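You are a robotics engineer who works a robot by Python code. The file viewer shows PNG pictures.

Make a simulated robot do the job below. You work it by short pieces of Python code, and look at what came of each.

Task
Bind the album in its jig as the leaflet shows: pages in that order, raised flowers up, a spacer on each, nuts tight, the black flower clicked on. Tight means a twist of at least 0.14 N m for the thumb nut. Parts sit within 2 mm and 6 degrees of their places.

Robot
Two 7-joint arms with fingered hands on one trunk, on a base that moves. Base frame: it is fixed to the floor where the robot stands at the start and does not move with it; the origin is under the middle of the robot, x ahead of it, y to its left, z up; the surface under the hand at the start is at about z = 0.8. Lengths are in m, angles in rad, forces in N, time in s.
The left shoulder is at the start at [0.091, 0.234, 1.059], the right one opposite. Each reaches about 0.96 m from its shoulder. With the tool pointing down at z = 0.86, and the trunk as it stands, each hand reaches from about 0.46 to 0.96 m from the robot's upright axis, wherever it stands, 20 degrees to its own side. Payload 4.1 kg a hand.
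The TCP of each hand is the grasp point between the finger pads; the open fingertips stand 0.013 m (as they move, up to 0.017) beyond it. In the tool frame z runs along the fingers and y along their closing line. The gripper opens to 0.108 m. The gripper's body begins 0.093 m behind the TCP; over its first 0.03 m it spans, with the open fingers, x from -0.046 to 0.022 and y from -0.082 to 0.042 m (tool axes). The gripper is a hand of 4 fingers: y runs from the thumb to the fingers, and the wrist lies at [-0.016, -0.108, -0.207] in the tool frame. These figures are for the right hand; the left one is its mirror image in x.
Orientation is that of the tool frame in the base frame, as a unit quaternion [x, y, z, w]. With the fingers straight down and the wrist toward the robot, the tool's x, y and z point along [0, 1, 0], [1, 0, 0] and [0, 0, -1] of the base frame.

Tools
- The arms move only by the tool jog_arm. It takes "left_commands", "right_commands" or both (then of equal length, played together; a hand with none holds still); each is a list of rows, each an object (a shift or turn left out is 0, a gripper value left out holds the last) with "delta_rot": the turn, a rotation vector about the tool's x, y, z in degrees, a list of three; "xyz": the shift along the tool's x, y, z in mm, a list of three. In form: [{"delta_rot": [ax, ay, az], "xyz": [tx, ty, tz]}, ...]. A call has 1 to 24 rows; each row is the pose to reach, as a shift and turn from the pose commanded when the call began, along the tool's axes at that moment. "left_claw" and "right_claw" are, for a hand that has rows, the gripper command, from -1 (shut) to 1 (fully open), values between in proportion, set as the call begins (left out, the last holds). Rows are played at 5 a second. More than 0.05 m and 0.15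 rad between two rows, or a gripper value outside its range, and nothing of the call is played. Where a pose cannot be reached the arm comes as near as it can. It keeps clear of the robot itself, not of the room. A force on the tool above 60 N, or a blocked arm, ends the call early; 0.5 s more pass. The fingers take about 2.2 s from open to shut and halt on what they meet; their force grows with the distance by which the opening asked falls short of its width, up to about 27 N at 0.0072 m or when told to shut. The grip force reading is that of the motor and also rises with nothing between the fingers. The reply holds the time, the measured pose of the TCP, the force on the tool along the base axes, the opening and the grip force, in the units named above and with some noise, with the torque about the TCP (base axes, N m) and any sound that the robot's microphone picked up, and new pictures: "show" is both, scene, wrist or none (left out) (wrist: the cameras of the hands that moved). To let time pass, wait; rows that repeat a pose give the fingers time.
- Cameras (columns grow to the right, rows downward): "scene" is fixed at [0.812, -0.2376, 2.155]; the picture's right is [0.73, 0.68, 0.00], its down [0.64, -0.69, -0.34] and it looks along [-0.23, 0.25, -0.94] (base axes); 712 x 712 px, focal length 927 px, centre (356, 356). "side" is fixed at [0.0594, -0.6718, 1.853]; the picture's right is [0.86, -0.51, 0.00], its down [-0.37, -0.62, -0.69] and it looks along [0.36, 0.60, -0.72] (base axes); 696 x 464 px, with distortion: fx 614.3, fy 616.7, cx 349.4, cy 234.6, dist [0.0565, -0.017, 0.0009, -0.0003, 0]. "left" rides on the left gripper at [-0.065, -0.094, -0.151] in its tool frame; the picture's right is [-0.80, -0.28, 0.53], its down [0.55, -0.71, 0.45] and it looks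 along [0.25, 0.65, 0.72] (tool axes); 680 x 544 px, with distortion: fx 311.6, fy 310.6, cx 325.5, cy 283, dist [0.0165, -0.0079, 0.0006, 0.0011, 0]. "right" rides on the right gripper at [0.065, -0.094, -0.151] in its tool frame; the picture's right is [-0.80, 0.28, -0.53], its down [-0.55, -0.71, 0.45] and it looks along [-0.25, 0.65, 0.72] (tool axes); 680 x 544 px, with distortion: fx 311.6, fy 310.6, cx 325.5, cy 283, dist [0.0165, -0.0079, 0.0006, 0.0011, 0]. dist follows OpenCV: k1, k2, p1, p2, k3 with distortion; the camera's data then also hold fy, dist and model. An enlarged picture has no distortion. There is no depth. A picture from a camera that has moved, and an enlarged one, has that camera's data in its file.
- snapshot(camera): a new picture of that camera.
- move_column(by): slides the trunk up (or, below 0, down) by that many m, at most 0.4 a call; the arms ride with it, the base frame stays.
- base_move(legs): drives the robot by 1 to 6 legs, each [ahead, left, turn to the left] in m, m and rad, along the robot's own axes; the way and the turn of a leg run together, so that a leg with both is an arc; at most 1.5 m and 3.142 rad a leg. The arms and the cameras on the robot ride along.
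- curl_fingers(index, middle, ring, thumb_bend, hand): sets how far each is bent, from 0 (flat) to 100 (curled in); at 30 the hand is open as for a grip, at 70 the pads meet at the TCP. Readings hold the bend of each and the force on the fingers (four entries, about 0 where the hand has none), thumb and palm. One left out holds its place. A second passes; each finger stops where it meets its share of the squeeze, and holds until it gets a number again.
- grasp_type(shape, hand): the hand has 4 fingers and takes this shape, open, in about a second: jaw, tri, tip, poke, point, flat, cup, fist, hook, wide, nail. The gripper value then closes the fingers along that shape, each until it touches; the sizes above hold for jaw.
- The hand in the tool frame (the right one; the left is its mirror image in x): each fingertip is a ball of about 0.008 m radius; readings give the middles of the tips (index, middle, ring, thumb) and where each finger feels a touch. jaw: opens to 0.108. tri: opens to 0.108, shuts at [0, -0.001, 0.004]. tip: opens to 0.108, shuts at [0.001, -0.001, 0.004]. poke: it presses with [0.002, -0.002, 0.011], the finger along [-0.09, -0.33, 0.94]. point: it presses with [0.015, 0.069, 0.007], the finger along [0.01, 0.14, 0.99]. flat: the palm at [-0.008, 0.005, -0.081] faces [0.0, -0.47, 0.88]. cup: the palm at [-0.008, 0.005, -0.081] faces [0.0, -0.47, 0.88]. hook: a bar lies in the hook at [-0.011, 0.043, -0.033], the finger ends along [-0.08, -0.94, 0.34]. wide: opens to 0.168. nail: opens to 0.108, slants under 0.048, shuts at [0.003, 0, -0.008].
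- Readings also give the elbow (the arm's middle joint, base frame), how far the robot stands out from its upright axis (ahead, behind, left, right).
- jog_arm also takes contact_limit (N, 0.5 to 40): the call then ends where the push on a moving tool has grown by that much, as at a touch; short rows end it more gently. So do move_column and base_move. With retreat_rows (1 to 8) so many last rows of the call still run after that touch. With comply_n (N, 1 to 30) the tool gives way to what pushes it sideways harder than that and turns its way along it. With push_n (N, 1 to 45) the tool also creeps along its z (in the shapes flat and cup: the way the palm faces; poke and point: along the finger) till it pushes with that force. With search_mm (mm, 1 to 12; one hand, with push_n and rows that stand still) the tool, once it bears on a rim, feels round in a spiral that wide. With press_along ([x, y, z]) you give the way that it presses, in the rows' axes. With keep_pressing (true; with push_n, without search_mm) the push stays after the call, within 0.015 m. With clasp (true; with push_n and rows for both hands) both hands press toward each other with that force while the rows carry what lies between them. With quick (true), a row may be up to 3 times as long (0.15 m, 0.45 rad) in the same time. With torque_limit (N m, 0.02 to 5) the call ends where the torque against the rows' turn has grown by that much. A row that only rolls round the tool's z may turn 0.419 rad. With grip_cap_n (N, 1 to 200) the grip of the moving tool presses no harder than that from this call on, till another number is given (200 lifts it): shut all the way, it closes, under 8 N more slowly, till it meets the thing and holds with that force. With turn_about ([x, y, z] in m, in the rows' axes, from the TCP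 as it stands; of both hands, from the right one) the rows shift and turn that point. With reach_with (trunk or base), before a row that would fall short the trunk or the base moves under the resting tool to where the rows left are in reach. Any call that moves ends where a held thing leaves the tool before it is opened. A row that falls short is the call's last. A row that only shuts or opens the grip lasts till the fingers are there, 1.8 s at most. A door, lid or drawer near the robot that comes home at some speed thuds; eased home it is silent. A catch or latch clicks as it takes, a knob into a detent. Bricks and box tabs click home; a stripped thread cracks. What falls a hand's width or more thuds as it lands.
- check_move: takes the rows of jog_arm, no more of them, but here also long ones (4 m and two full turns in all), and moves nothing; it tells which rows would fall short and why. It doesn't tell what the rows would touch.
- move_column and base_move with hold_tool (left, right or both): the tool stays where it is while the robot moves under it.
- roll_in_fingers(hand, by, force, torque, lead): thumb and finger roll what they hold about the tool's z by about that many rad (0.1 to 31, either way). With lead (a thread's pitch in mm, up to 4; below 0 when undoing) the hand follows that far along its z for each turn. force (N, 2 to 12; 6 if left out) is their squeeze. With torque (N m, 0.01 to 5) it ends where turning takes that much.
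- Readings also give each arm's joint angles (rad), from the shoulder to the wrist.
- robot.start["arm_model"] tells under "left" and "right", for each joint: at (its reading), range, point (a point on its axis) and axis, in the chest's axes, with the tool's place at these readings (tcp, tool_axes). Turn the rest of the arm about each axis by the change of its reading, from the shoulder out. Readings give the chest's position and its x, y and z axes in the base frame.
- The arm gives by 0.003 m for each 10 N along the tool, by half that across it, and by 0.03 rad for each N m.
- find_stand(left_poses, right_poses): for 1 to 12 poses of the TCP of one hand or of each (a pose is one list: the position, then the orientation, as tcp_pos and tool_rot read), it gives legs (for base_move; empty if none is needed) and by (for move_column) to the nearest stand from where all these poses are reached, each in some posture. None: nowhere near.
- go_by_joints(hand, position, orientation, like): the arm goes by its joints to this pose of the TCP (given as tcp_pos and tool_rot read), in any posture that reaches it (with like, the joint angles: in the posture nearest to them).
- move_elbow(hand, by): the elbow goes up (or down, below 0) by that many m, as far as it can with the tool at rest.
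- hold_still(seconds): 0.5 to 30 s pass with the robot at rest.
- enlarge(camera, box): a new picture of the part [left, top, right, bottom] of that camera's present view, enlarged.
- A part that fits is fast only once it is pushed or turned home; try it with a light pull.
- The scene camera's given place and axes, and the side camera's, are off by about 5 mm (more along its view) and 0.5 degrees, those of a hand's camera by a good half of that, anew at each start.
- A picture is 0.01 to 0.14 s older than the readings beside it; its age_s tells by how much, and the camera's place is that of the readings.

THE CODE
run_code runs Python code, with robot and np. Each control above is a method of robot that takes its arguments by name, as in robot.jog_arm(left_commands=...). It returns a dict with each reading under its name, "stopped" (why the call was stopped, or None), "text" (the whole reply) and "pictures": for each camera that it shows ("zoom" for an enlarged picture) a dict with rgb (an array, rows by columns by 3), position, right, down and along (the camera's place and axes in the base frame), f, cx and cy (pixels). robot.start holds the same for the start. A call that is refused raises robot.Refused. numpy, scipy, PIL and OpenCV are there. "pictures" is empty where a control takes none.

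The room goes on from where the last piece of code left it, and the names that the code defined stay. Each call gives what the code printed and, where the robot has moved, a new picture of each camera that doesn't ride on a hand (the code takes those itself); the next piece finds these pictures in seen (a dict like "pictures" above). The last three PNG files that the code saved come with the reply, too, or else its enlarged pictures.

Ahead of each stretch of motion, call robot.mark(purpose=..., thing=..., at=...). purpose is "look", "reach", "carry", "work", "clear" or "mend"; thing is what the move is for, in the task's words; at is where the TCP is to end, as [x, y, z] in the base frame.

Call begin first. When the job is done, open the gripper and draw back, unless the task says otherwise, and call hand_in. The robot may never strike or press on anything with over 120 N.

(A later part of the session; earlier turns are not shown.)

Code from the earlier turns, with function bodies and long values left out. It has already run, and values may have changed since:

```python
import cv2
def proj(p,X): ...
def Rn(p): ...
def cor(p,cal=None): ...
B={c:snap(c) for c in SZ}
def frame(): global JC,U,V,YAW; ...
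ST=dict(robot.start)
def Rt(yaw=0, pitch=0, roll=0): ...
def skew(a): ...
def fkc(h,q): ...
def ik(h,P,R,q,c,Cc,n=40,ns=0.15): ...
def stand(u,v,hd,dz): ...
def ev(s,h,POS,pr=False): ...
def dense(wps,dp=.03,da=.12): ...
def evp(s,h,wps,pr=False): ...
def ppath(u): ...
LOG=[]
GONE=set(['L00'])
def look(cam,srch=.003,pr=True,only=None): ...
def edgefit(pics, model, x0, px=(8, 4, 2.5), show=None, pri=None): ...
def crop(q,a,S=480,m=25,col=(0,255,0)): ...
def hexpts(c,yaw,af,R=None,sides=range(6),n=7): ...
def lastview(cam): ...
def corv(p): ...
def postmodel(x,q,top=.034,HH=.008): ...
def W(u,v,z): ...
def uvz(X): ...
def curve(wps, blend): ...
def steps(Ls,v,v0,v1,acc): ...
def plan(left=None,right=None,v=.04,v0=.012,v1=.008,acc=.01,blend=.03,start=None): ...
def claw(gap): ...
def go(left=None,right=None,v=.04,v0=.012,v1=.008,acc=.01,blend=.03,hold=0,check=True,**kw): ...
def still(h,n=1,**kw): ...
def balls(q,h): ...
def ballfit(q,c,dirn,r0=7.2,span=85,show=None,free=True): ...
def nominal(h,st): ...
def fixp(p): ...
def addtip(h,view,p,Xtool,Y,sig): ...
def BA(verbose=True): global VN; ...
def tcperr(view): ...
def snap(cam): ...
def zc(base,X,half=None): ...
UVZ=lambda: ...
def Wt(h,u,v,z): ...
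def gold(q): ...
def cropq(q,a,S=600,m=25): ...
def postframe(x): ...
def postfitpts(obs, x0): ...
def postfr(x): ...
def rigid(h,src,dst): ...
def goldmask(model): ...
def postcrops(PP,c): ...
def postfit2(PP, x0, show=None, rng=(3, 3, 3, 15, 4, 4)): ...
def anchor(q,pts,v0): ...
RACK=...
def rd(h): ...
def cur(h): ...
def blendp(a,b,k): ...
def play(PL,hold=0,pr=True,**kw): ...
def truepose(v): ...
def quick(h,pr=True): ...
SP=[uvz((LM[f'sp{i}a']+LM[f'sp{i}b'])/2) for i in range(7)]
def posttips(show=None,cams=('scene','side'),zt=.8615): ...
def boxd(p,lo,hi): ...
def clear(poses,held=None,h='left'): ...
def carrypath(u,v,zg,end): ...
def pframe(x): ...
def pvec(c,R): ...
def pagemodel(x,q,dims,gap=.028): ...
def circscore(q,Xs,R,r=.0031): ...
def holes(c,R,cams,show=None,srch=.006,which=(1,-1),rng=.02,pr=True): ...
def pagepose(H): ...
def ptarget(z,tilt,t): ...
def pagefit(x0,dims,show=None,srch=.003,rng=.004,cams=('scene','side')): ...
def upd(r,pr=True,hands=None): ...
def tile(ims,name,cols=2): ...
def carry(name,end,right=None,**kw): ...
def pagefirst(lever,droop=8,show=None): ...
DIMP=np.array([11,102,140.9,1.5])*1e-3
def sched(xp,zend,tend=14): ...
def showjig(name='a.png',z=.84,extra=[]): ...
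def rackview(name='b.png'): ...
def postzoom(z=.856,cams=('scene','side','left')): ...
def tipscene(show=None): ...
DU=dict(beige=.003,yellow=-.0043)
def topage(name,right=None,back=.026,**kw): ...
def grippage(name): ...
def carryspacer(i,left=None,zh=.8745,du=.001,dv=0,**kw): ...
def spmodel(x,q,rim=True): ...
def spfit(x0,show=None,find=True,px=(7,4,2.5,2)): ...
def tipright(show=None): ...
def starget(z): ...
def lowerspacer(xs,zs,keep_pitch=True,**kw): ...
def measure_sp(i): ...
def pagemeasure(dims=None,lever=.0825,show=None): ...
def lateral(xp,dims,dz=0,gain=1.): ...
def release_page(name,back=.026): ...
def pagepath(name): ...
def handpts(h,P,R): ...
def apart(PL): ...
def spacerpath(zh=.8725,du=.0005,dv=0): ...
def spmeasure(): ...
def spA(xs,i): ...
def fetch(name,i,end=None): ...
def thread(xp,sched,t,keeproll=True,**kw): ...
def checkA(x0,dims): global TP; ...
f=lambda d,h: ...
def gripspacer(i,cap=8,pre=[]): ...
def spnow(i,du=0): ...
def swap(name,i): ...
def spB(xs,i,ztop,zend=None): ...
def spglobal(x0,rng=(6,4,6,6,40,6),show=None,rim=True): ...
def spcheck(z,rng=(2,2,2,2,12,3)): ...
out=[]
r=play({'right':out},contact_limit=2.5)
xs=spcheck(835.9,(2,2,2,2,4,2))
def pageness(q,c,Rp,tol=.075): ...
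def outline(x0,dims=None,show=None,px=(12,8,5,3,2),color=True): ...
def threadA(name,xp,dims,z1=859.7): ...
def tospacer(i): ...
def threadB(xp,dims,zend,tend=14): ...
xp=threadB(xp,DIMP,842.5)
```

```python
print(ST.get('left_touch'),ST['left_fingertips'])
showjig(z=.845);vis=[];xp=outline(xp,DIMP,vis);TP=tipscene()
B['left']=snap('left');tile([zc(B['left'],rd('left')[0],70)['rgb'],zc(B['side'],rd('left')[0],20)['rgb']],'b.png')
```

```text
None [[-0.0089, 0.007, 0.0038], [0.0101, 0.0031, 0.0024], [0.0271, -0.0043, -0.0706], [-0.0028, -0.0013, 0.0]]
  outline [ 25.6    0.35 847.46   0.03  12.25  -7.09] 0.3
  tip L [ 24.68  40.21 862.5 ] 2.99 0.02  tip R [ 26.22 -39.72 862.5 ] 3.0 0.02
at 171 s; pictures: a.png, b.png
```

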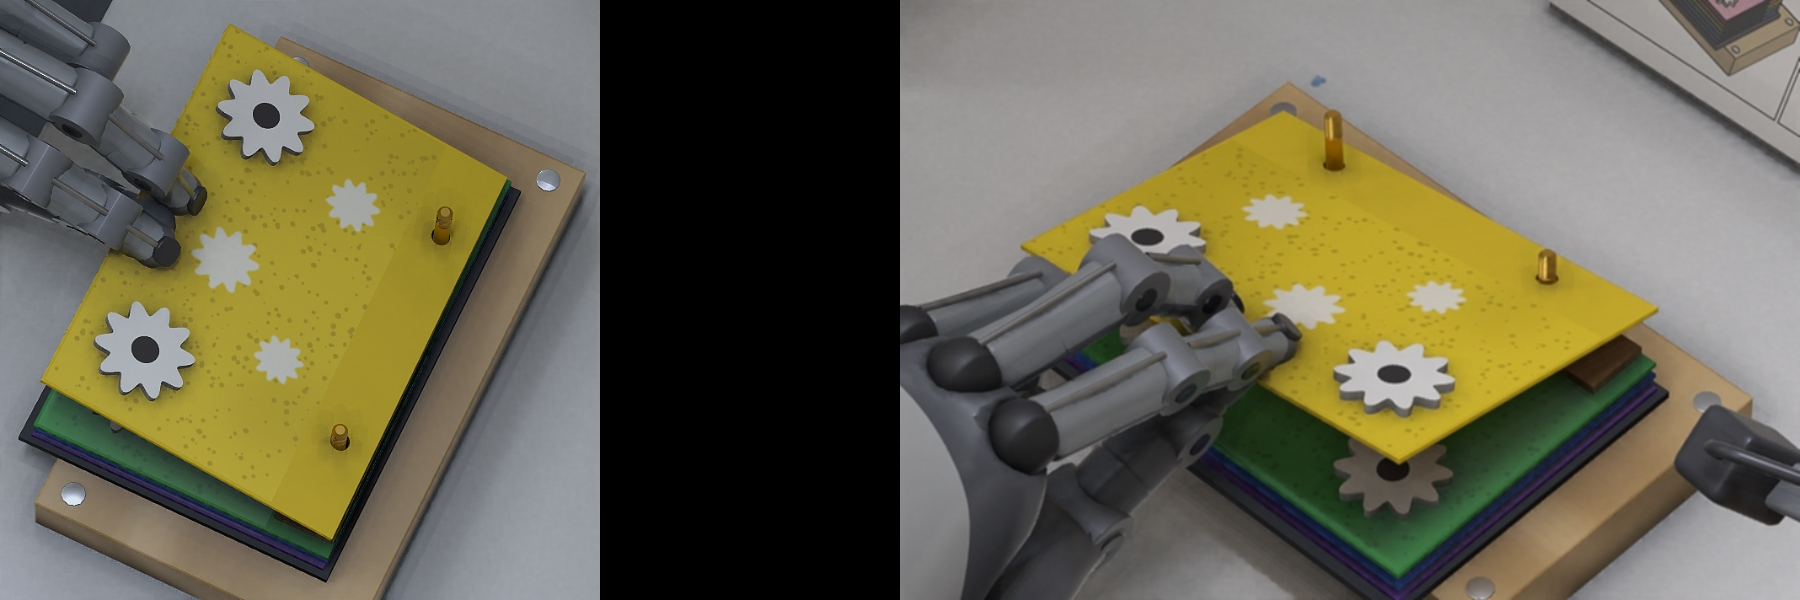

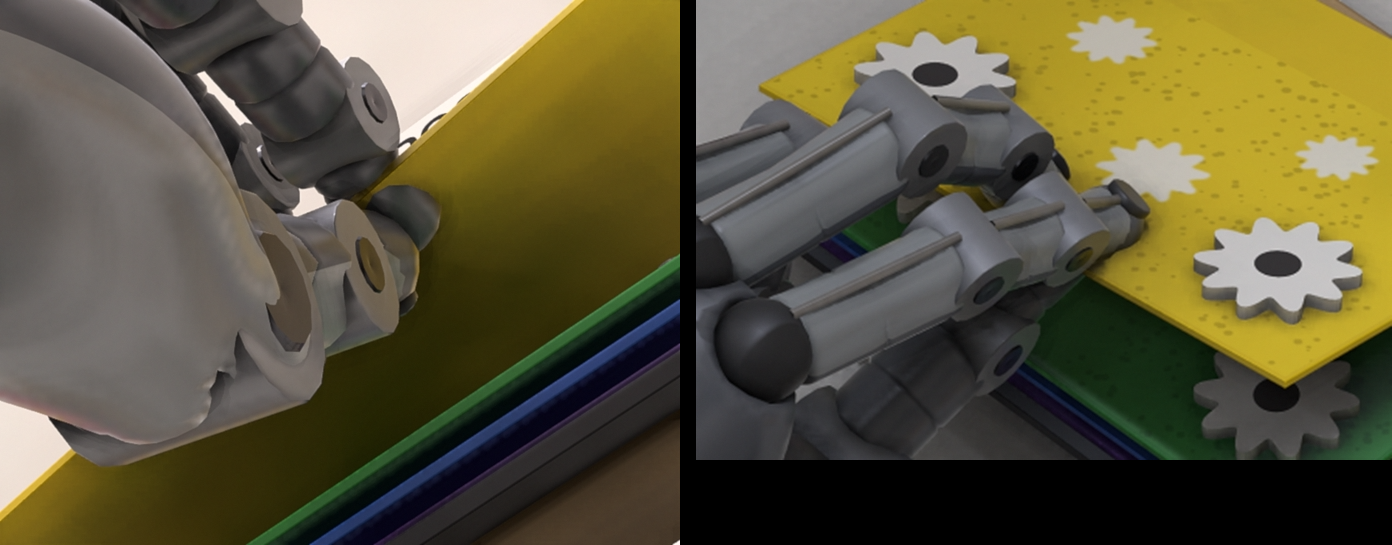

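```python
robot.mark(purpose='clear',thing='yellow page',at=W(-.083,0,.864).tolist())
still('left',1,left_claw=claw(.010));print(ST.get('left_touch'),ST['left_fingertips'])
showjig(z=.845)
B['left']=snap('left');tile([zc(B['left'],rd('left')[0],70)['rgb'],zc(B['side'],rd('left')[0],20)['rgb']],'b.png')
```

```text
t 171.7 stopped: None {'left_mean force': [-0.16, -0.09, 0.06]}
  left [-56.5  -1.1 861.5] ypr [-2.5 82.1  4.4] F [ 0.3  0.3 -0.8] gap 0.008 grip 0.1 [0.1, 0.1, 0.1, 0.0, 0.1] q [ 0.46  0.51 -1.42  1.4  -1.54 -1.61  2.11]
None [[-0.009, 0.0115, 0.003], [0.0114, 0.0098, 0.0034], [0.027, -0.0044, -0.0704], [-0.0021, -0.0074, 0.0018]]
at 172 s; pictures: scene, side, a.png, b.png
```

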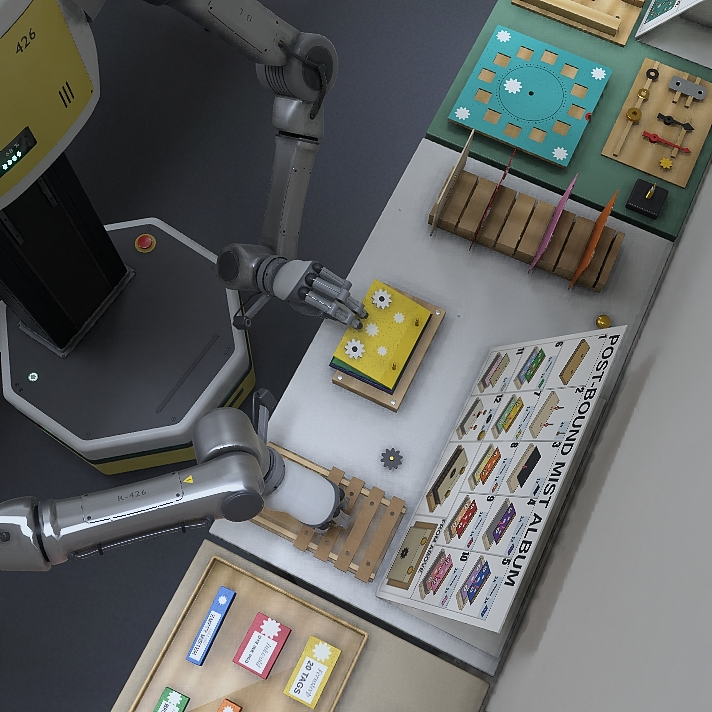

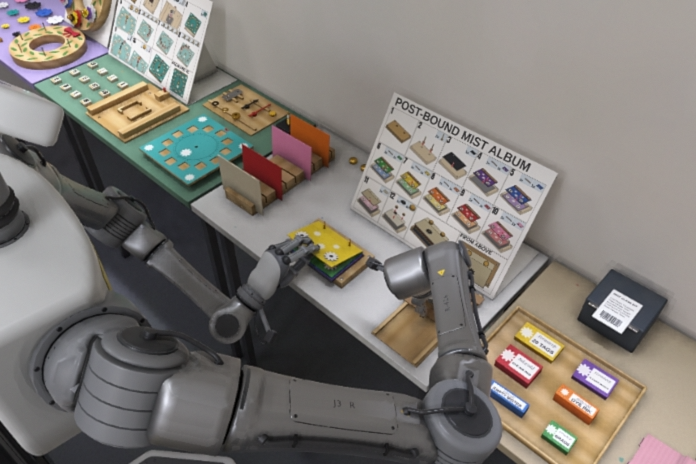

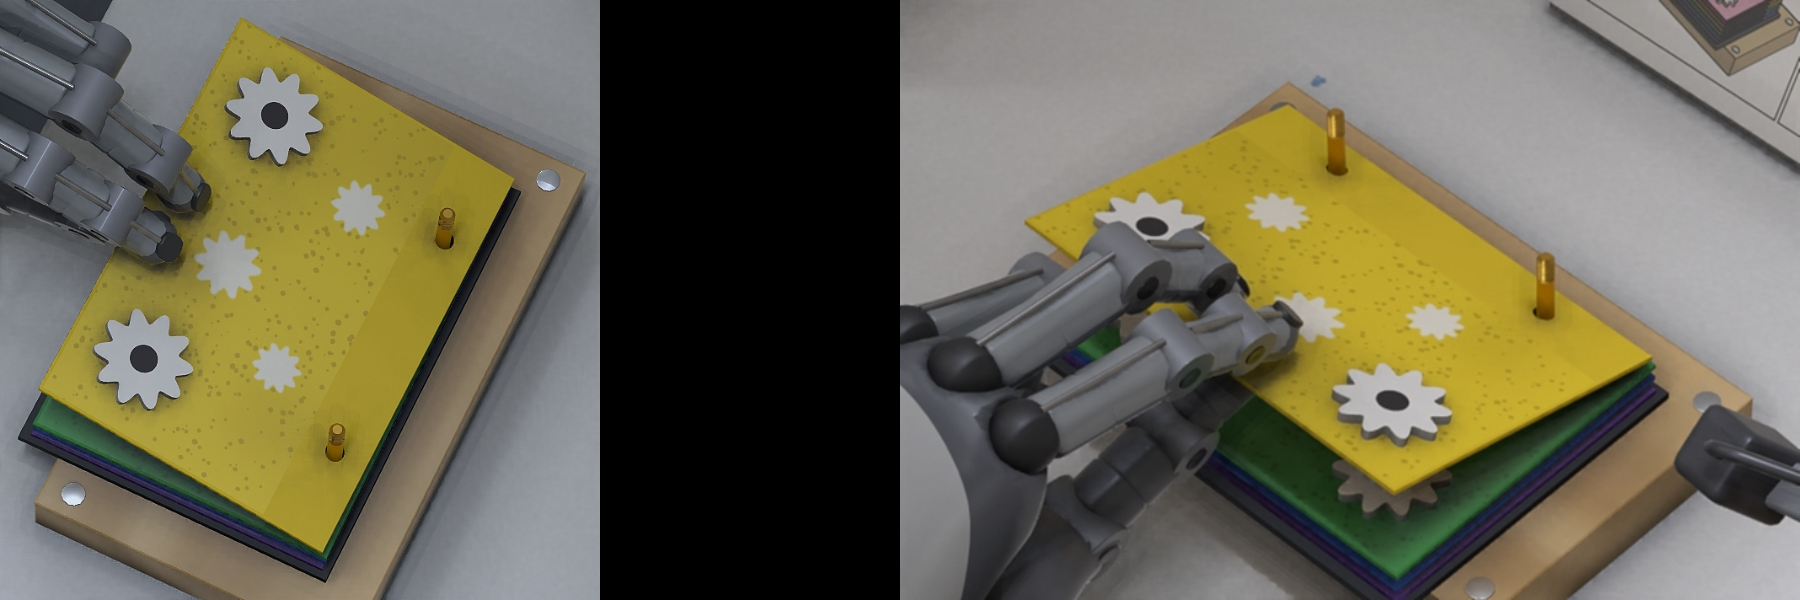

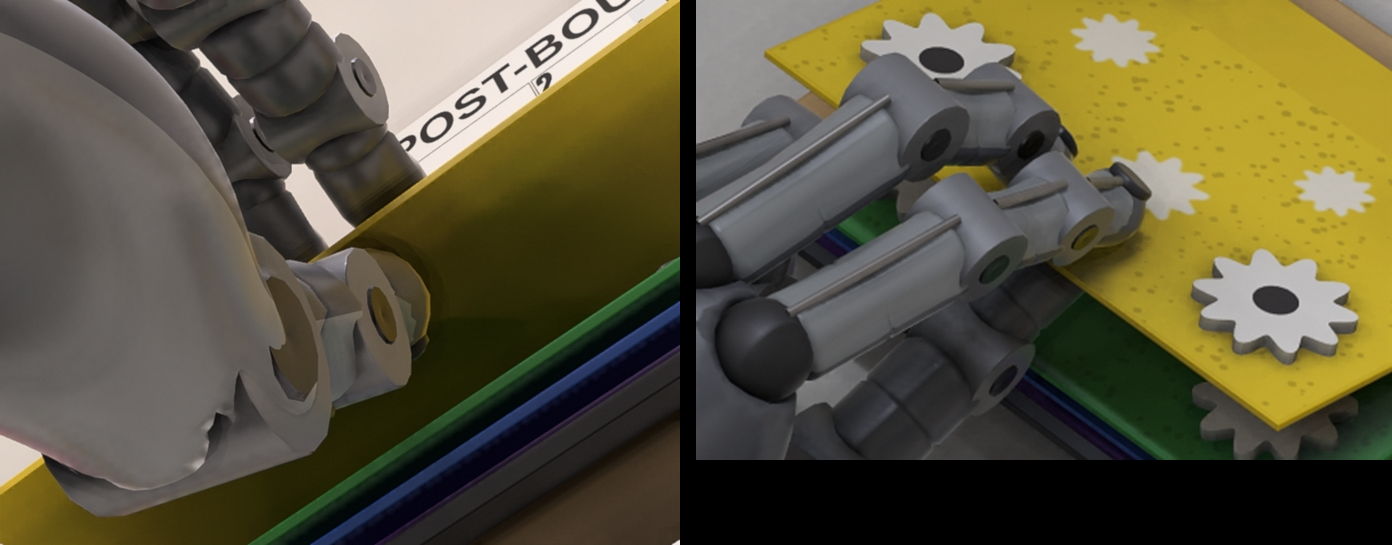

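```python
P,R=cur('left')
print(uvz(P))
r=go(left=[(P-.026*U+np.array([0,0,.002]),R)],v=.008,v0=.005,v1=.008)
print(uvz(cur('left')[0]))
showjig(z=.8374)
rackview('a.png')
import inspect
```

```text
[-0.0563 -0.0009  0.861 ]
t 173.2 stopped: None {}
  left [-83.1  -1.6 863.2] ypr [-2.2 82.   4.5] F [-0.5  0.5  0.1] gap 0.0087 grip 0.2 [0.0, 0.0, 0.0, 0.1, 0.0] q [ 0.44  0.52 -1.45  1.45 -1.56 -1.65  2.06]
[-0.0823 -0.001   0.863 ]
at 173 s; pictures: scene, side, a.png
```

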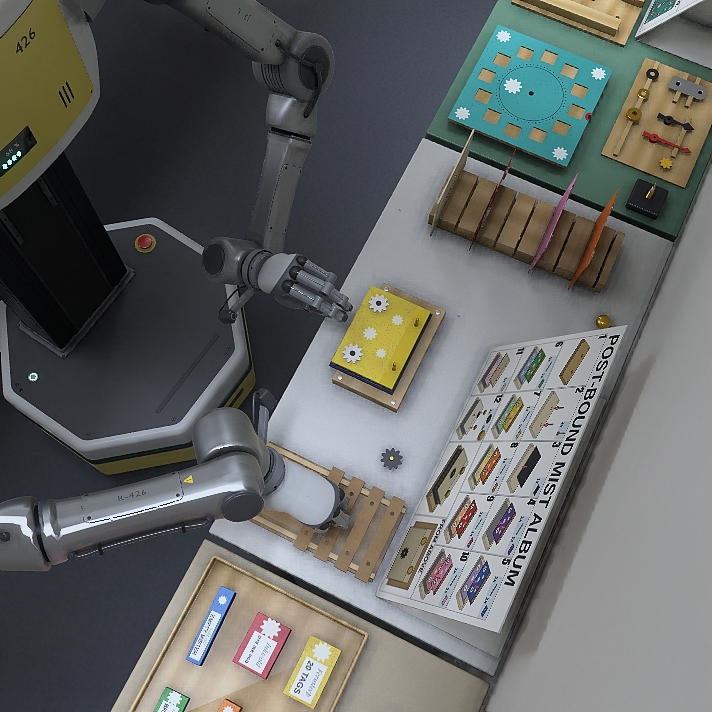

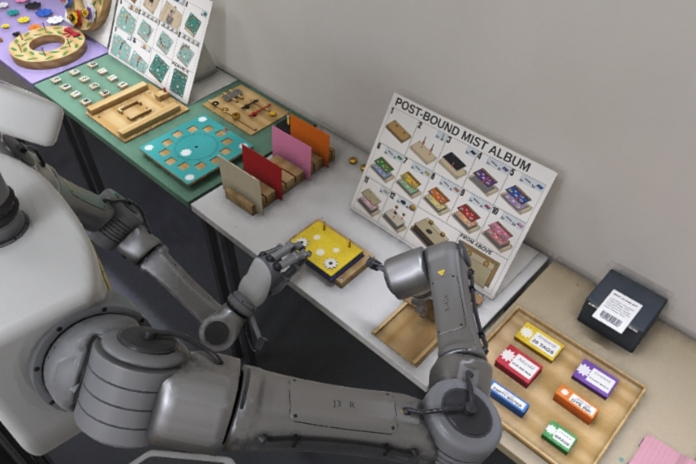

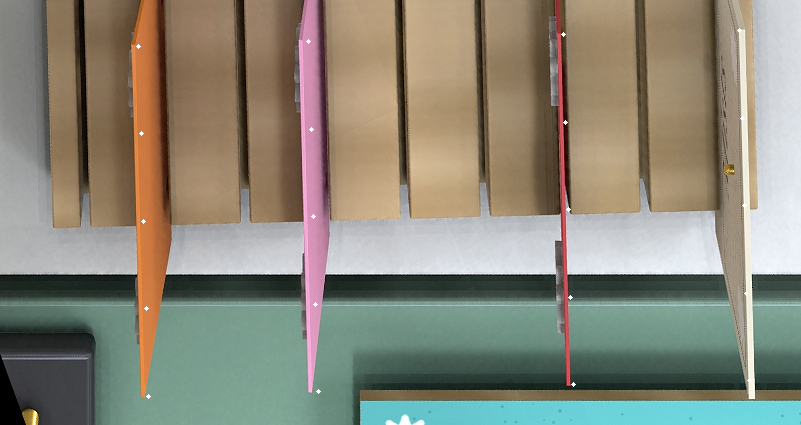

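```python
import types
names=[k for k,v in globals().items() if isinstance(v,types.FunctionType) and not k.startswith('_')]
print(names)
showjig(z=.8374)
```

```text
['save', 'zoom', 'ray', 'rayd', 'onz', 'proj', 'tri', 'mosaic', 'up', 'zat', 'tile', 'f', 'least_squares', 'Rn', 'cor', 'snap', 'zc', 'rect', 'sample', 'circfit', 'addobs', 'inview', 'BA', 'gray', 'match', 'frame', 'W', 'uvz', 'fk', 'Rt', 'cur', 'row', 'chk', 'skew', 'fkc', 'ik', 'stand', 'ev', 'dense', 'evp', 'ppath', 'upd', 'look', 'edgefit', 'crop', 'hexpts', 'lastview', 'corv', 'postmodel', 'curve', 'steps', 'plan', 'claw', 'play', 'go', 'still', 'balls', 'ballfit', 'nominal', 'fixp', 'addtip', 'tcperr', 'UVZ', 'Wt', 'gold', 'cropq', 'postframe', 'postfitpts', 'postfr', 'rigid', 'quick', 'goldmask', 'postcrops', 'postfit2', 'anchor', 'rd', 'blendp', 'truepose', 'posttips', 'carrypath', 'boxd', 'clear', 'pframe', 'pvec', 'holes', 'pagemodel', 'circscore', 'pagepose', 'ptarget', 'pagefit', 'thread', 'topage', 'grippage', 'carry', 'pagefirst', 'sched', 'showjig', 'rackview', 'postzoom', 'outline', 'tipscene', 'gripspacer', 'carryspacer', 'spmodel', 'spfit', 'tipright', 'starget', 'lowerspacer', 'measure_sp', 'tospacer', 'pagemeasure', 'threadA', 'checkA', 'threadB', 'lateral', 'release_page', 'pagepath', 'handpts', 'apart', 'spacerpath', 'swap', 'spmeasure', 'spA', 'spB', 'fetch', 'spnow', 'de', 'spglobal', 'spcheck', 'pageness']
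at 173 s; pictures: a.png
```

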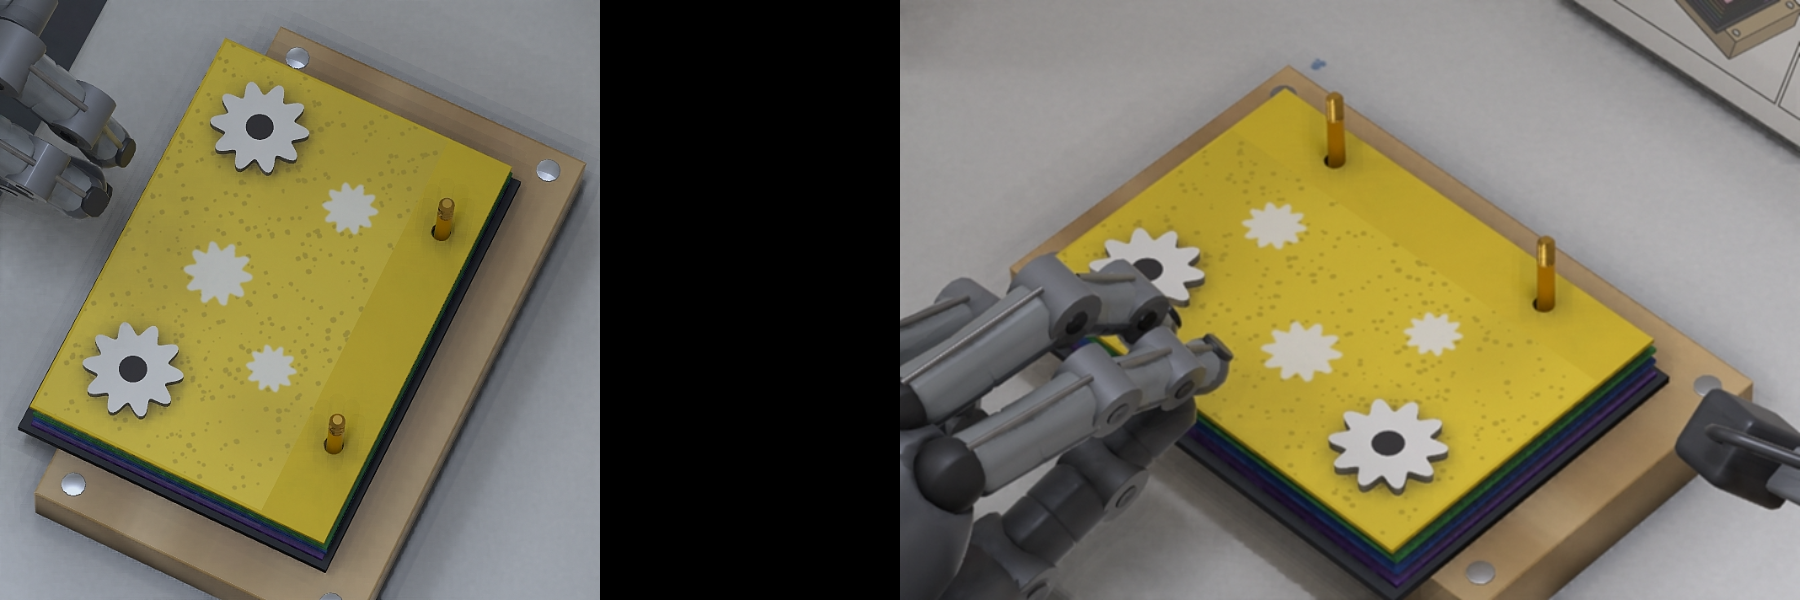

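```python
RACK['orange']=(0.2195,0.2833,0.9095);RACK['pink']=(0.1528,0.2815,0.9095);RACK['red']=(0.0495,0.2788,0.9095);RACK['beige']=(-0.0237,0.2771,0.9153)
DU.update(orange=-.002,red=-.002,pink=-.003)
def gripspacer(i,cap=8,pre=[],hf=-.0013):
    GONE.update({f'sp{i}a',f'sp{i}b'})
    u,v,z=SP[i];gap=(SP[i+1][0]-u-.02) if i<6 else .008
    f=lambda d,h:(W(u+.010+d-.0189,v,z+h+.004),Rt())
    D=.0195-gap;de=.0043
    robot.mark(purpose='reach',thing=f'spacer {i+1}',at=f(-D+.006,hf)[0].tolist())
    h0=uvz(cur('right')[0])[2]-z-.004
    wp=[f(*p) for p in pre]+[f(de,h) for h in(.016,.011) if h<h0-.002]+[f(de,.0066)]
    n=int(np.ceil((de+D-.0013)/.005));wp+=[f(d,.0064) for d in np.linspace(de,-D+.0013,n+1)[1:]]
    wp+=[f(-D+.0045,.005),f(-D+.006,.0022),f(-D+.006,hf)]
    r=play({'right':wp},contact_limit=5)
    assert not r['stopped']
    print('  touch',ST.get('right_touch'))
    r=still('right',1,right_claw=-1,grip_cap_n=cap);print('  after',ST['right_fingertips'],ST.get('right_touch'))
    B['right']=snap('right')
    tile([zc(B['right'],W(u-D,v+.01,z),75)['rgb'],cv2.resize(zc(B['scene'],W(u+.01,v,z),60)['rgb'],(544,544))],'b.png',2)
    assert ST['right_finger_gap']>.012 and min(ST['right_finger forces'][:2])>.8
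quick('right');gripspacer(3)
```

```text
right33 ['s3', 'sp3a', 'sp4a', 'sp5a', 'sp6a']
  true-read [-0.28 -0.49  0.89]
  true-est [ 0.06 -0.21 -0.19]
t 175.3 stopped: None {}
  right [   8.4 -274.3  817.9] ypr [-0.1 -0.1  0.1] F [-0.8 -0.1  2.5] gap 0.0247 grip 0.1 [0.0, 2.5, 0.0, 0.1, 0.1] q [ 0.92  0.82 -1.08  1.57 -2.44  1.   -2.22]
  touch [None, [-0.0086, 0.0319, 0.0033], None, None]
t 176.6 stopped: None {'right_mean force': [-0.41, -0.22, 2.76]}
  right [   8.2 -274.4  817.5] ypr [ 0.  -0.1  0.2] F [-0.3 -1.   2.7] gap 0.0124 grip 7.7 [4.4, 5.9, 0.1, 0.0, 9.9] q [ 0.92  0.82 -1.08  1.57 -2.44  1.   -2.22]
  after [[0.0103, 0.0139, 0.0048], [-0.0084, 0.0136, 0.0052], [-0.0269, -0.0077, -0.065], [0.0002, -0.0174, 0.004]] [[0.0104, 0.0094, 0.0057], [-0.0098, 0.0096, 0.0067], None, [-0.0008, -0.0124, 0.0039]]
at 177 s; pictures: scene, side, b.png
```

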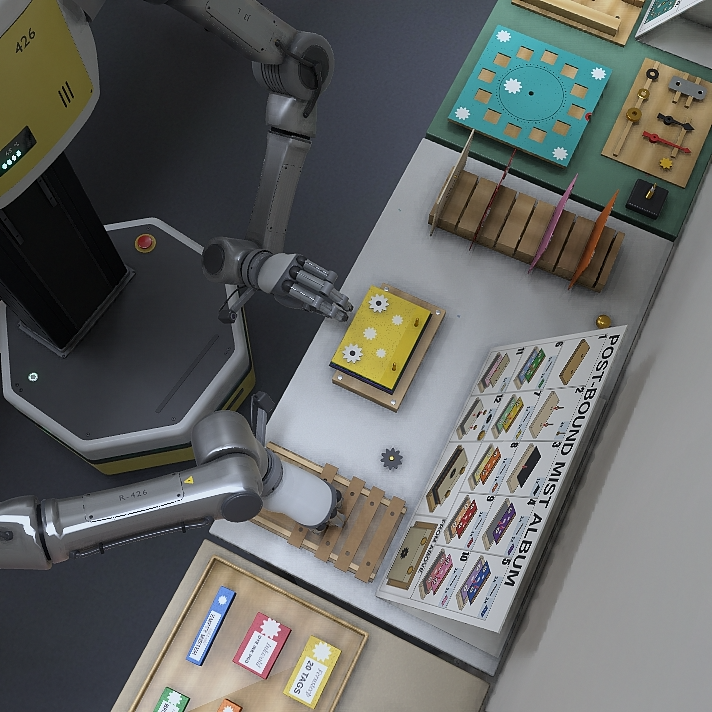

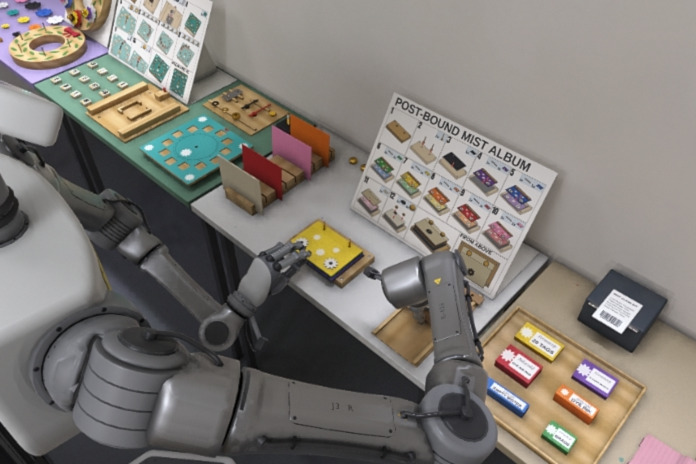

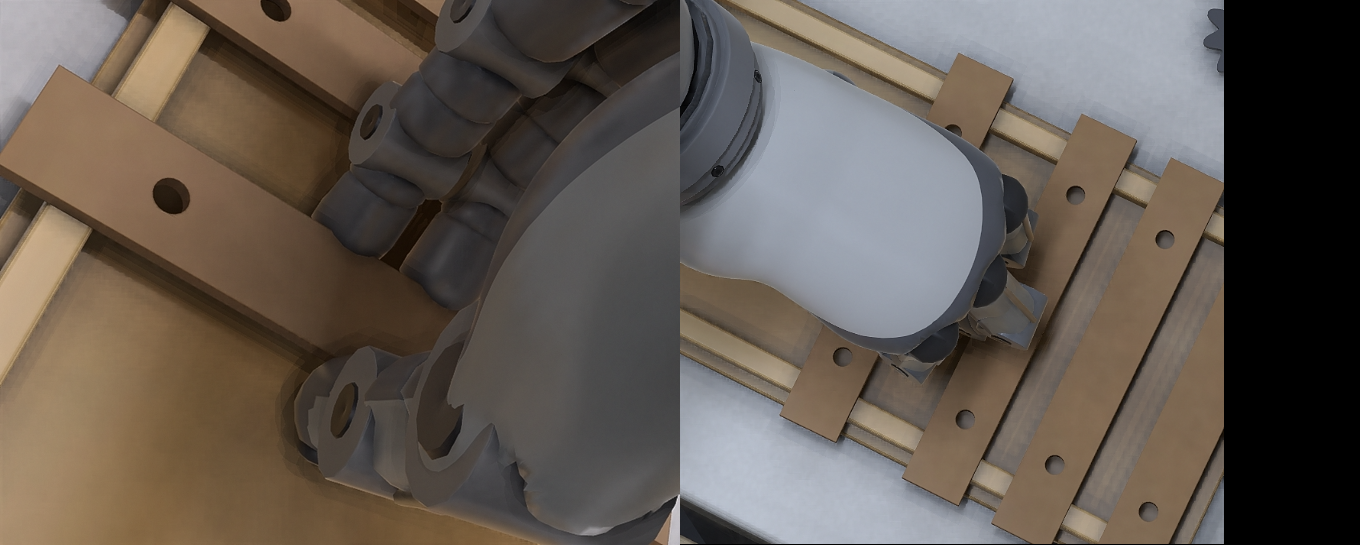

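```python
quick('right');vis=[]
xs=spglobal(np.array([8,-275,815.5,0,0,0.]),(5,3,3,4,25,3),show=vis,rim=False)
print(uvz(cur('right')[0])*1e3)
q=corv(zc(B['right'],W(.008,-.275,.815),46))
tile(vis+[q['rgb']],'b.png',3)
for l in LOG[-60:]:
    if l.get('right_touch') and l['right_finger_gap']<.02:print(l['t'],l['right_finger_gap'],l['right_finger forces'][:5],l['right_fingertips'][0],l['right_fingertips'][1],l['right_fingertips'][3],l['right_touch'],np.round(uvz(np.array(l['right_tcp_pos']))*1e3,1))
```

```text
right34 ['s3', 'sp4a', 'sp5a', 'sp6a']
  true-read [-1.02 -0.09  0.19]
  true-est [-0.61  0.33 -0.05]
  global [   6.94 -274.17  814.09    0.4    -0.24   -0.67] -8.26 [   6.44 -274.35  815.08    1.09    2.01    0.33] 0.19
[   7.2277 -274.5151  817.6503]
82.2 0.0154 [3.2, 4.4, 0.1, 0.0, 7.5] [0.0088, 0.0151, 0.0038] [-0.0088, 0.015, 0.0055] [0.0005, -0.0177, 0.0031] [[0.0105, 0.0098, 0.0037], [-0.0095, 0.009, 0.0041], None, [-0.0007, -0.0109, 0.003]] [ -87.7 -275.6  818.7]
85.5 0.0154 [3.1, 4.1, 0.1, 0.0, 7.5] [0.0088, 0.0151, 0.0038] [-0.0089, 0.0136, 0.0037] [0.0005, -0.0177, 0.0031] [[0.0102, 0.0099, 0.0045], [-0.0089, 0.0086, 0.0036], None, [-0.0014, -0.0107, 0.0031]] [ 27.2   1.4 873.5]
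87.0 0.0154 [3.2, 4.1, 0.1, 0.0, 7.4] [0.0088, 0.0151, 0.0038] [-0.0089, 0.0136, 0.0037] [0.0005, -0.0177, 0.0031] [[0.0095, 0.0107, 0.0037], [-0.0094, 0.009, 0.0039], None, [-0.001, -0.0109, 0.0024]] [ 26.7   0.6 862.2]
89.1 0.0153 [3.1, 4.3, 0.1, 0.0, 8.2] [0.0088, 0.0151, 0.0038] [-0.0089, 0.0136, 0.0037] [0.0005, -0.0177, 0.0031] [[0.0095, 0.0096, 0.0035], [-0.0086, 0.0096, 0.004], None, [0.0001, -0.0126, 0.0042]] [ 25.5   0.4 837.1]
110.5 0.0167 [3.9, 3.2, 0.0, 0.0, 7.3] [0.0094, 0.0161, 0.0041] [-0.0101, 0.016, 0.0033] [0.0009, -0.0161, 0.0032] [[0.0087, 0.0096, 0.0037], [-0.0102, 0.0102, 0.004], None, [-0.0004, -0.0098, 0.0025]] [ -56.4 -276.   816.7]
115.0 0.0164 [3.6, 3.1, 0.0, 0.0, 6.7] [0.0085, 0.0152, 0.0047] [-0.0101, 0.016, 0.0033] [0.0009, -0.0161, 0.0032] [[0.0096, 0.0097, 0.0032], [-0.01, 0.0106, 0.0043], None, [-0.0004, -0.0101, 0.0034]] [ 26.6   0.1 870.7]
116.2 0.0168 [3.4, 3.2, 0.0, 0.0, 6.7] [0.0085, 0.0152, 0.0047] [-0.0101, 0.016, 0.0033] [0.0009, -0.0161, 0.0032] [[0.0091, 0.011, 0.0037], [-0.01, 0.0097, 0.0038], None, [-0.0004, -0.0103, 0.0021]] [ 25.   -1.  863.3]
118.3 0.0168 [2.7, 2.5, 0.0, 0.1, 5.0] [0.0093, 0.0144, 0.0043] [-0.0092, 0.0137, 0.0038] [0.0001, -0.0138, 0.0018] [[0.009, 0.0103, 0.0033], [-0.0096, 0.0097, 0.0024], None, [0.0001, -0.0094, 0.0028]] [ 24.6   0.3 841.9]
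144.5 0.0168 [3.5, 3.5, 0.1, 0.0, 7.1] [0.0085, 0.0139, 0.0042] [-0.0099, 0.0153, 0.0045] [-0.0002, -0.017, 0.003] [[0.0094, 0.0091, 0.005], [-0.0093, 0.0089, 0.0051], None, [0.0007, -0.0106, 0.0051]] [ -24.2 -273.9  820. ]
149.0 0.0103 [2.3, 3.8, 0.0, 0.0, 6.4] [0.009, 0.01, 0.0043] [-0.0105, 0.011, 0.0041] [-0.0003, -0.0121, 0.0023] [[0.0093, 0.0057, 0.0065], [-0.0099, 0.006, 0.0055], None, [-0.0051, -0.0126, 0.0119]] [ 25.7   0.1 874.2]
150.3 0.0103 [2.2, 3.7, 0.1, 0.0, 6.4] [0.009, 0.01, 0.0043] [-0.0105, 0.011, 0.0041] [-0.0003, -0.0121, 0.0023] [[0.0084, 0.0049, 0.0063], [-0.0091, 0.006, 0.0065], None, [-0.0055, -0.0129, 0.0097]] [ 32.    0.7 873.3]
151.4 0.0103 [2.2, 3.7, 0.0, 0.1, 6.4] [0.009, 0.01, 0.0043] [-0.0105, 0.011, 0.0041] [-0.0003, -0.0121, 0.0023] [[0.0091, 0.0053, 0.0058], [-0.0099, 0.0064, 0.0064], None, [-0.0054, -0.0128, 0.0111]] [ 32.    0.  867.9]
153.0 0.0098 [2.6, 3.6, 0.0, 0.1, 6.8] [0.009, 0.01, 0.0043] [-0.0105, 0.011, 0.0041] [-0.0002, -0.0131, 0.0028] [[0.0086, 0.0037, 0.0054], [-0.0098, 0.0055, 0.0057], None, [-0.0059, -0.0137, 0.0107]] [ 31.6   1.6 862.9]
153.9 0.0098 [2.2, 3.8, 0.0, 0.0, 6.7] [0.009, 0.01, 0.0043] [-0.0105, 0.011, 0.0041] [-0.0002, -0.0131, 0.0028] [[0.0089, 0.0044, 0.0059], [-0.0102, 0.0043, 0.0055], None, [-0.0053, -0.0138, 0.0115]] [ 31.8   1.8 866.2]
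155.6 0.0102 [1.9, 3.9, 0.0, 0.1, 6.5] [0.009, 0.01, 0.0043] [-0.008, 0.0104, 0.0047] [0.0004, -0.0127, 0.0027] [[0.0086, 0.0054, 0.0054], [-0.0098, 0.006, 0.0046], None, [-0.0049, -0.013, 0.0114]] [ 32.4   0.1 851.1]
176.6 0.0124 [4.4, 5.9, 0.1, 0.0, 9.9] [0.0103, 0.0139, 0.0048] [-0.0084, 0.0136, 0.0052] [0.0002, -0.0174, 0.004] [[0.0104, 0.0094, 0.0057], [-0.0098, 0.0096, 0.0067], None, [-0.0008, -0.0124, 0.0039]] [   8.2 -274.4  817.5]
at 177 s; pictures: b.png
```

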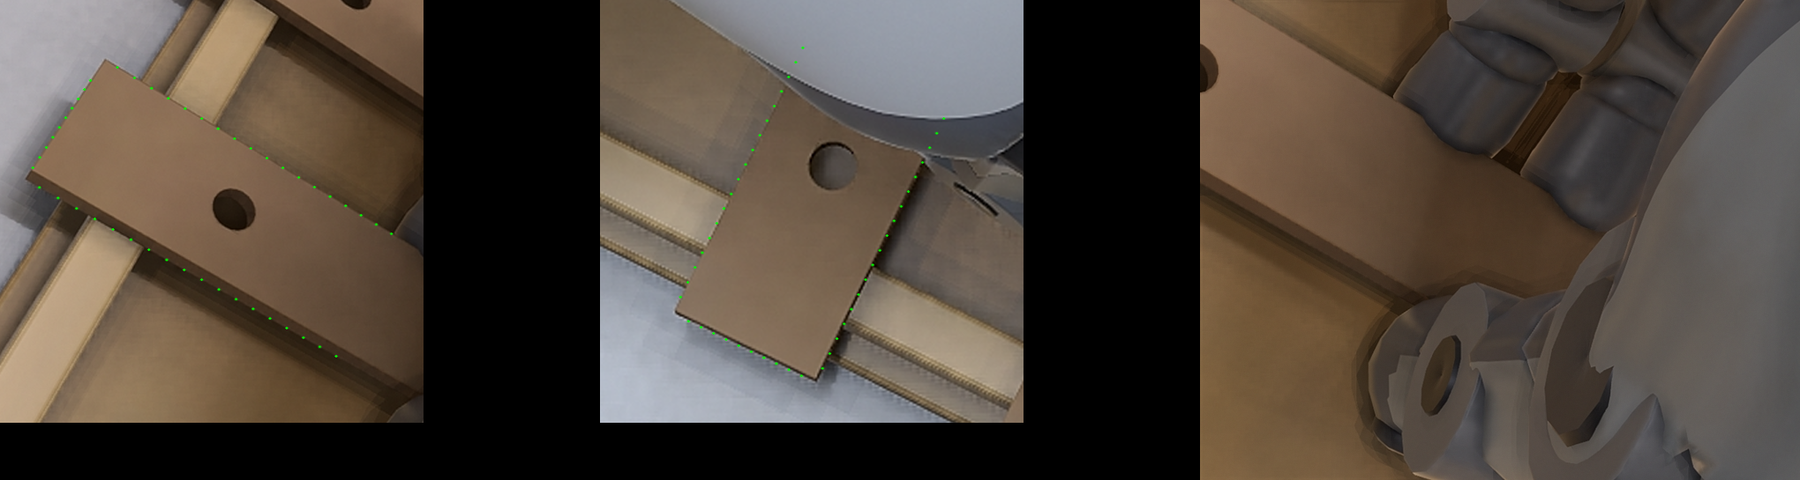

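```python
PT=tipscene()
robot.mark(purpose='carry',thing='spacer 4',at=W(.025,0,.873).tolist())
P,R=cur('right')
r=play({'right':[(P+[0,0,h],R) for h in(.003,.008,.015)]})
print(ST['right_fingertips'],ST.get('right_touch'))
quick('right');vis=[]
xs=spglobal(np.array([7,-274.3,829.5,0,0,0.]),(4,3,4,4,25,6),show=vis,rim=False)
tile(vis,'b.png',2)
```

```text
tip L [ 25.33  40.15 862.5 ] 3.0 0.02  tip R [ 25.39 -39.93 862.5 ] 3.0 0.02
t 177.6 stopped: None {}
  right [   6.4 -274.4  831.5] ypr [ 0.  -0.1  0.1] F [-0.2 -0.4  0.3] gap 0.0124 grip 7.8 [4.7, 4.5, 0.1, 0.1, 9.2] q [ 0.93  0.84 -1.08  1.6  -2.42  1.02 -2.22]
[[0.0103, 0.0139, 0.0048], [-0.0084, 0.0139, 0.0048], [-0.0276, -0.0057, -0.07], [0.0002, -0.0174, 0.004]] [[0.0104, 0.0093, 0.0048], [-0.0088, 0.0091, 0.0039], None, [-0.0002, -0.0109, 0.0039]]
right35 ['s3', 'sp4a', 'sp5a', 'sp6a']
  true-read [ 0.54 -0.18  0.38]
  true-est [-0.19 -0.07 -0.69]
  global [   6.61 -274.48  829.64    0.41    9.13   -0.73] -8.24 [   6.53 -274.5   829.81    0.56    9.62   -0.61] 0.27
at 178 s; pictures: scene, side, b.png
```

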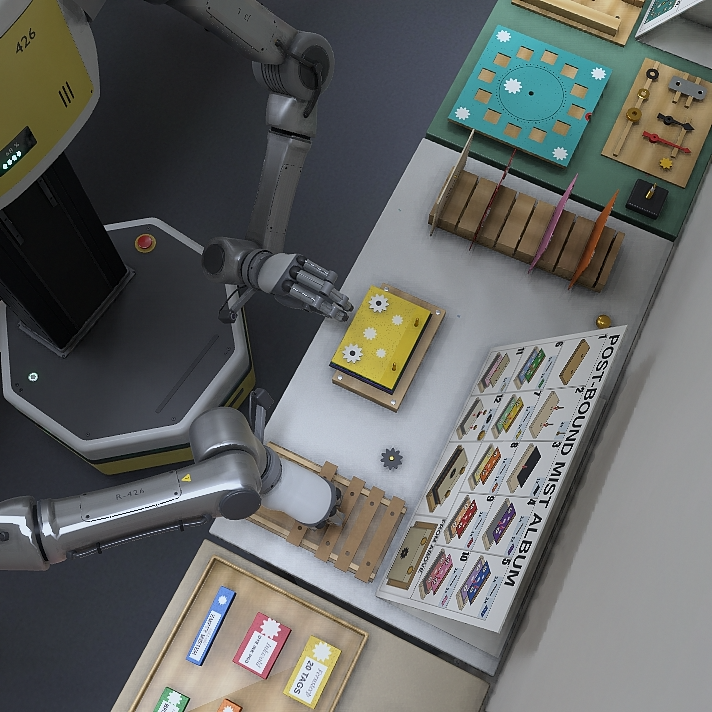

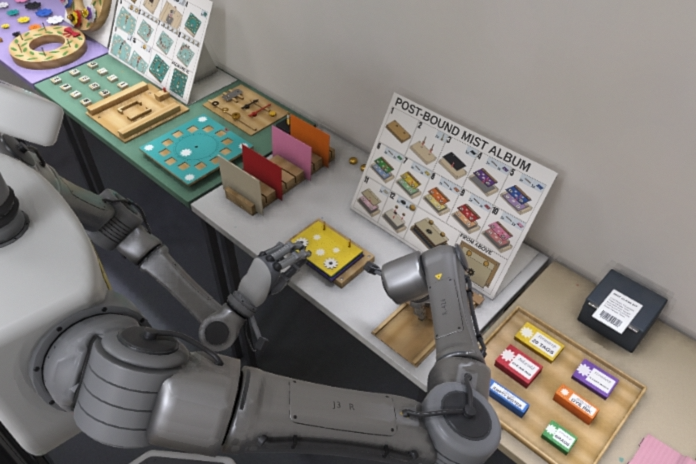

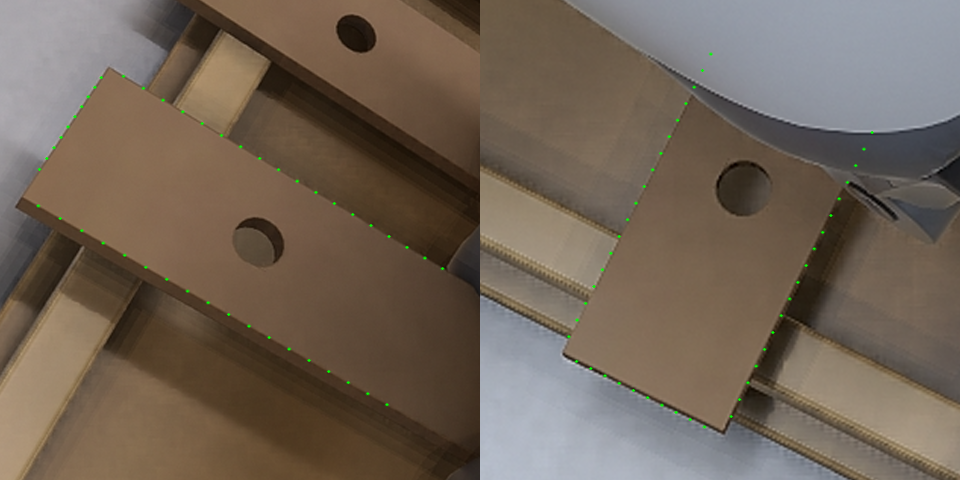

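```python
xs=swap('orange',3);print(xs-starget(xs[2]),ST.get('right_touch'))
```

```text
apart (np.float64(0.078), 8, 18) {}
t 182.4 stopped: None {}
  left [217.7 282.5 919.8] ypr [ 1.7 -0.2  0. ] F [ 0.   0.  -0.8] gap 0.0097 grip 0.1 [0.0, 0.0, 0.0, 0.0, 0.0] q [ 0.93  0.99 -0.99  1.35  0.86 -0.97  0.85]
  right [ 26.7   0.1 872.5] ypr [ 1.   0.2 -0. ] F [-0.4  0.  -0.4] gap 0.0128 grip 7.6 [4.5, 4.0, 0.0, 0.1, 8.5] q [ 1.17  0.28 -1.11  1.37 -2.57  1.32 -2.  ]
  spacer [ 25.45   0.93 869.89   1.93   0.    -0.13] [ 25.3    1.01 870.22   2.15   1.26   0.15] 0.28
[-0.0605  0.8999  0.      2.1079  1.2574  0.1527] [[0.0105, 0.0085, 0.0061], [-0.0091, 0.0092, 0.0052], None, [0.0001, -0.011, 0.0038]]
at 182 s; pictures: scene, side, b.png
```

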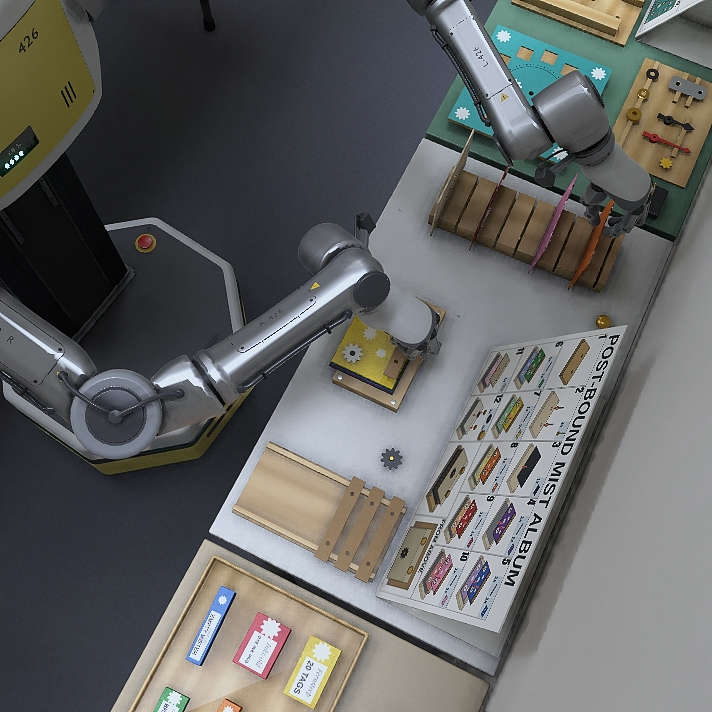

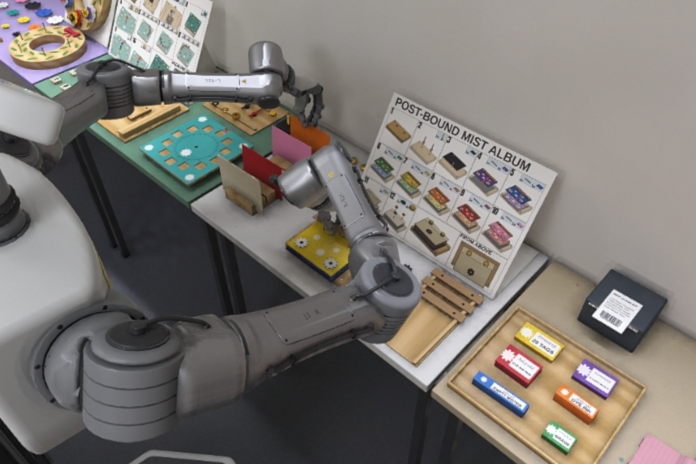

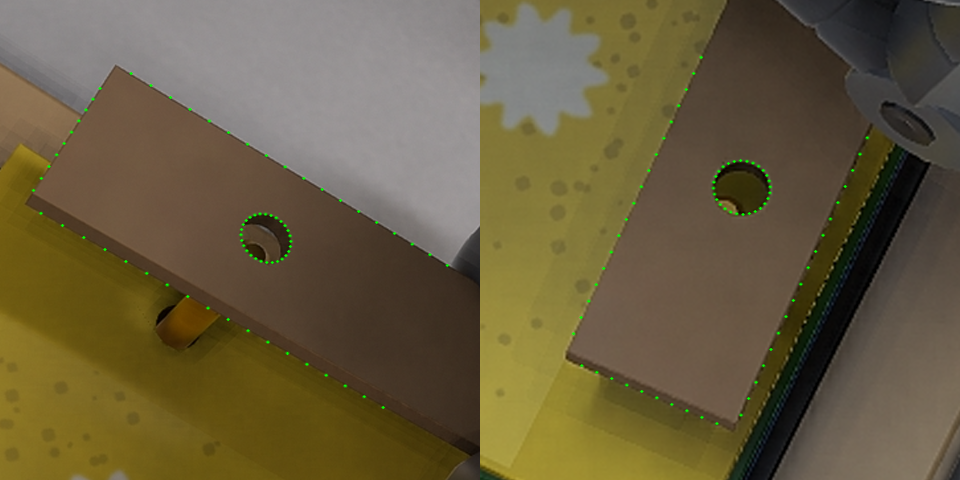

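```python
xs=spA(xs,3);print(ST.get('right_touch'))
```

```text
t 183.7 stopped: None {}
  right [ 25.8   0.2 862. ] ypr [-0.9  0.  -0.3] F [-0.2  0.2  0.1] gap 0.0128 grip 8.2 [4.5, 4.0, 0.0, 0.1, 8.5] q [ 1.16  0.26 -1.12  1.35 -2.59  1.33 -1.98]
  spacer [ 25.36   0.11 860.5    0.04   0.     0.  ] [ 25.09  -0.66 860.46   0.43   1.67   0.09] 0.25
  off [-0.27 -0.77 -0.04  0.39  1.67  0.09]
[[0.0096, 0.009, 0.0046], [-0.0091, 0.0087, 0.0051], None, [0.0001, -0.0109, 0.0039]]
at 184 s; pictures: scene, side, b.png
```

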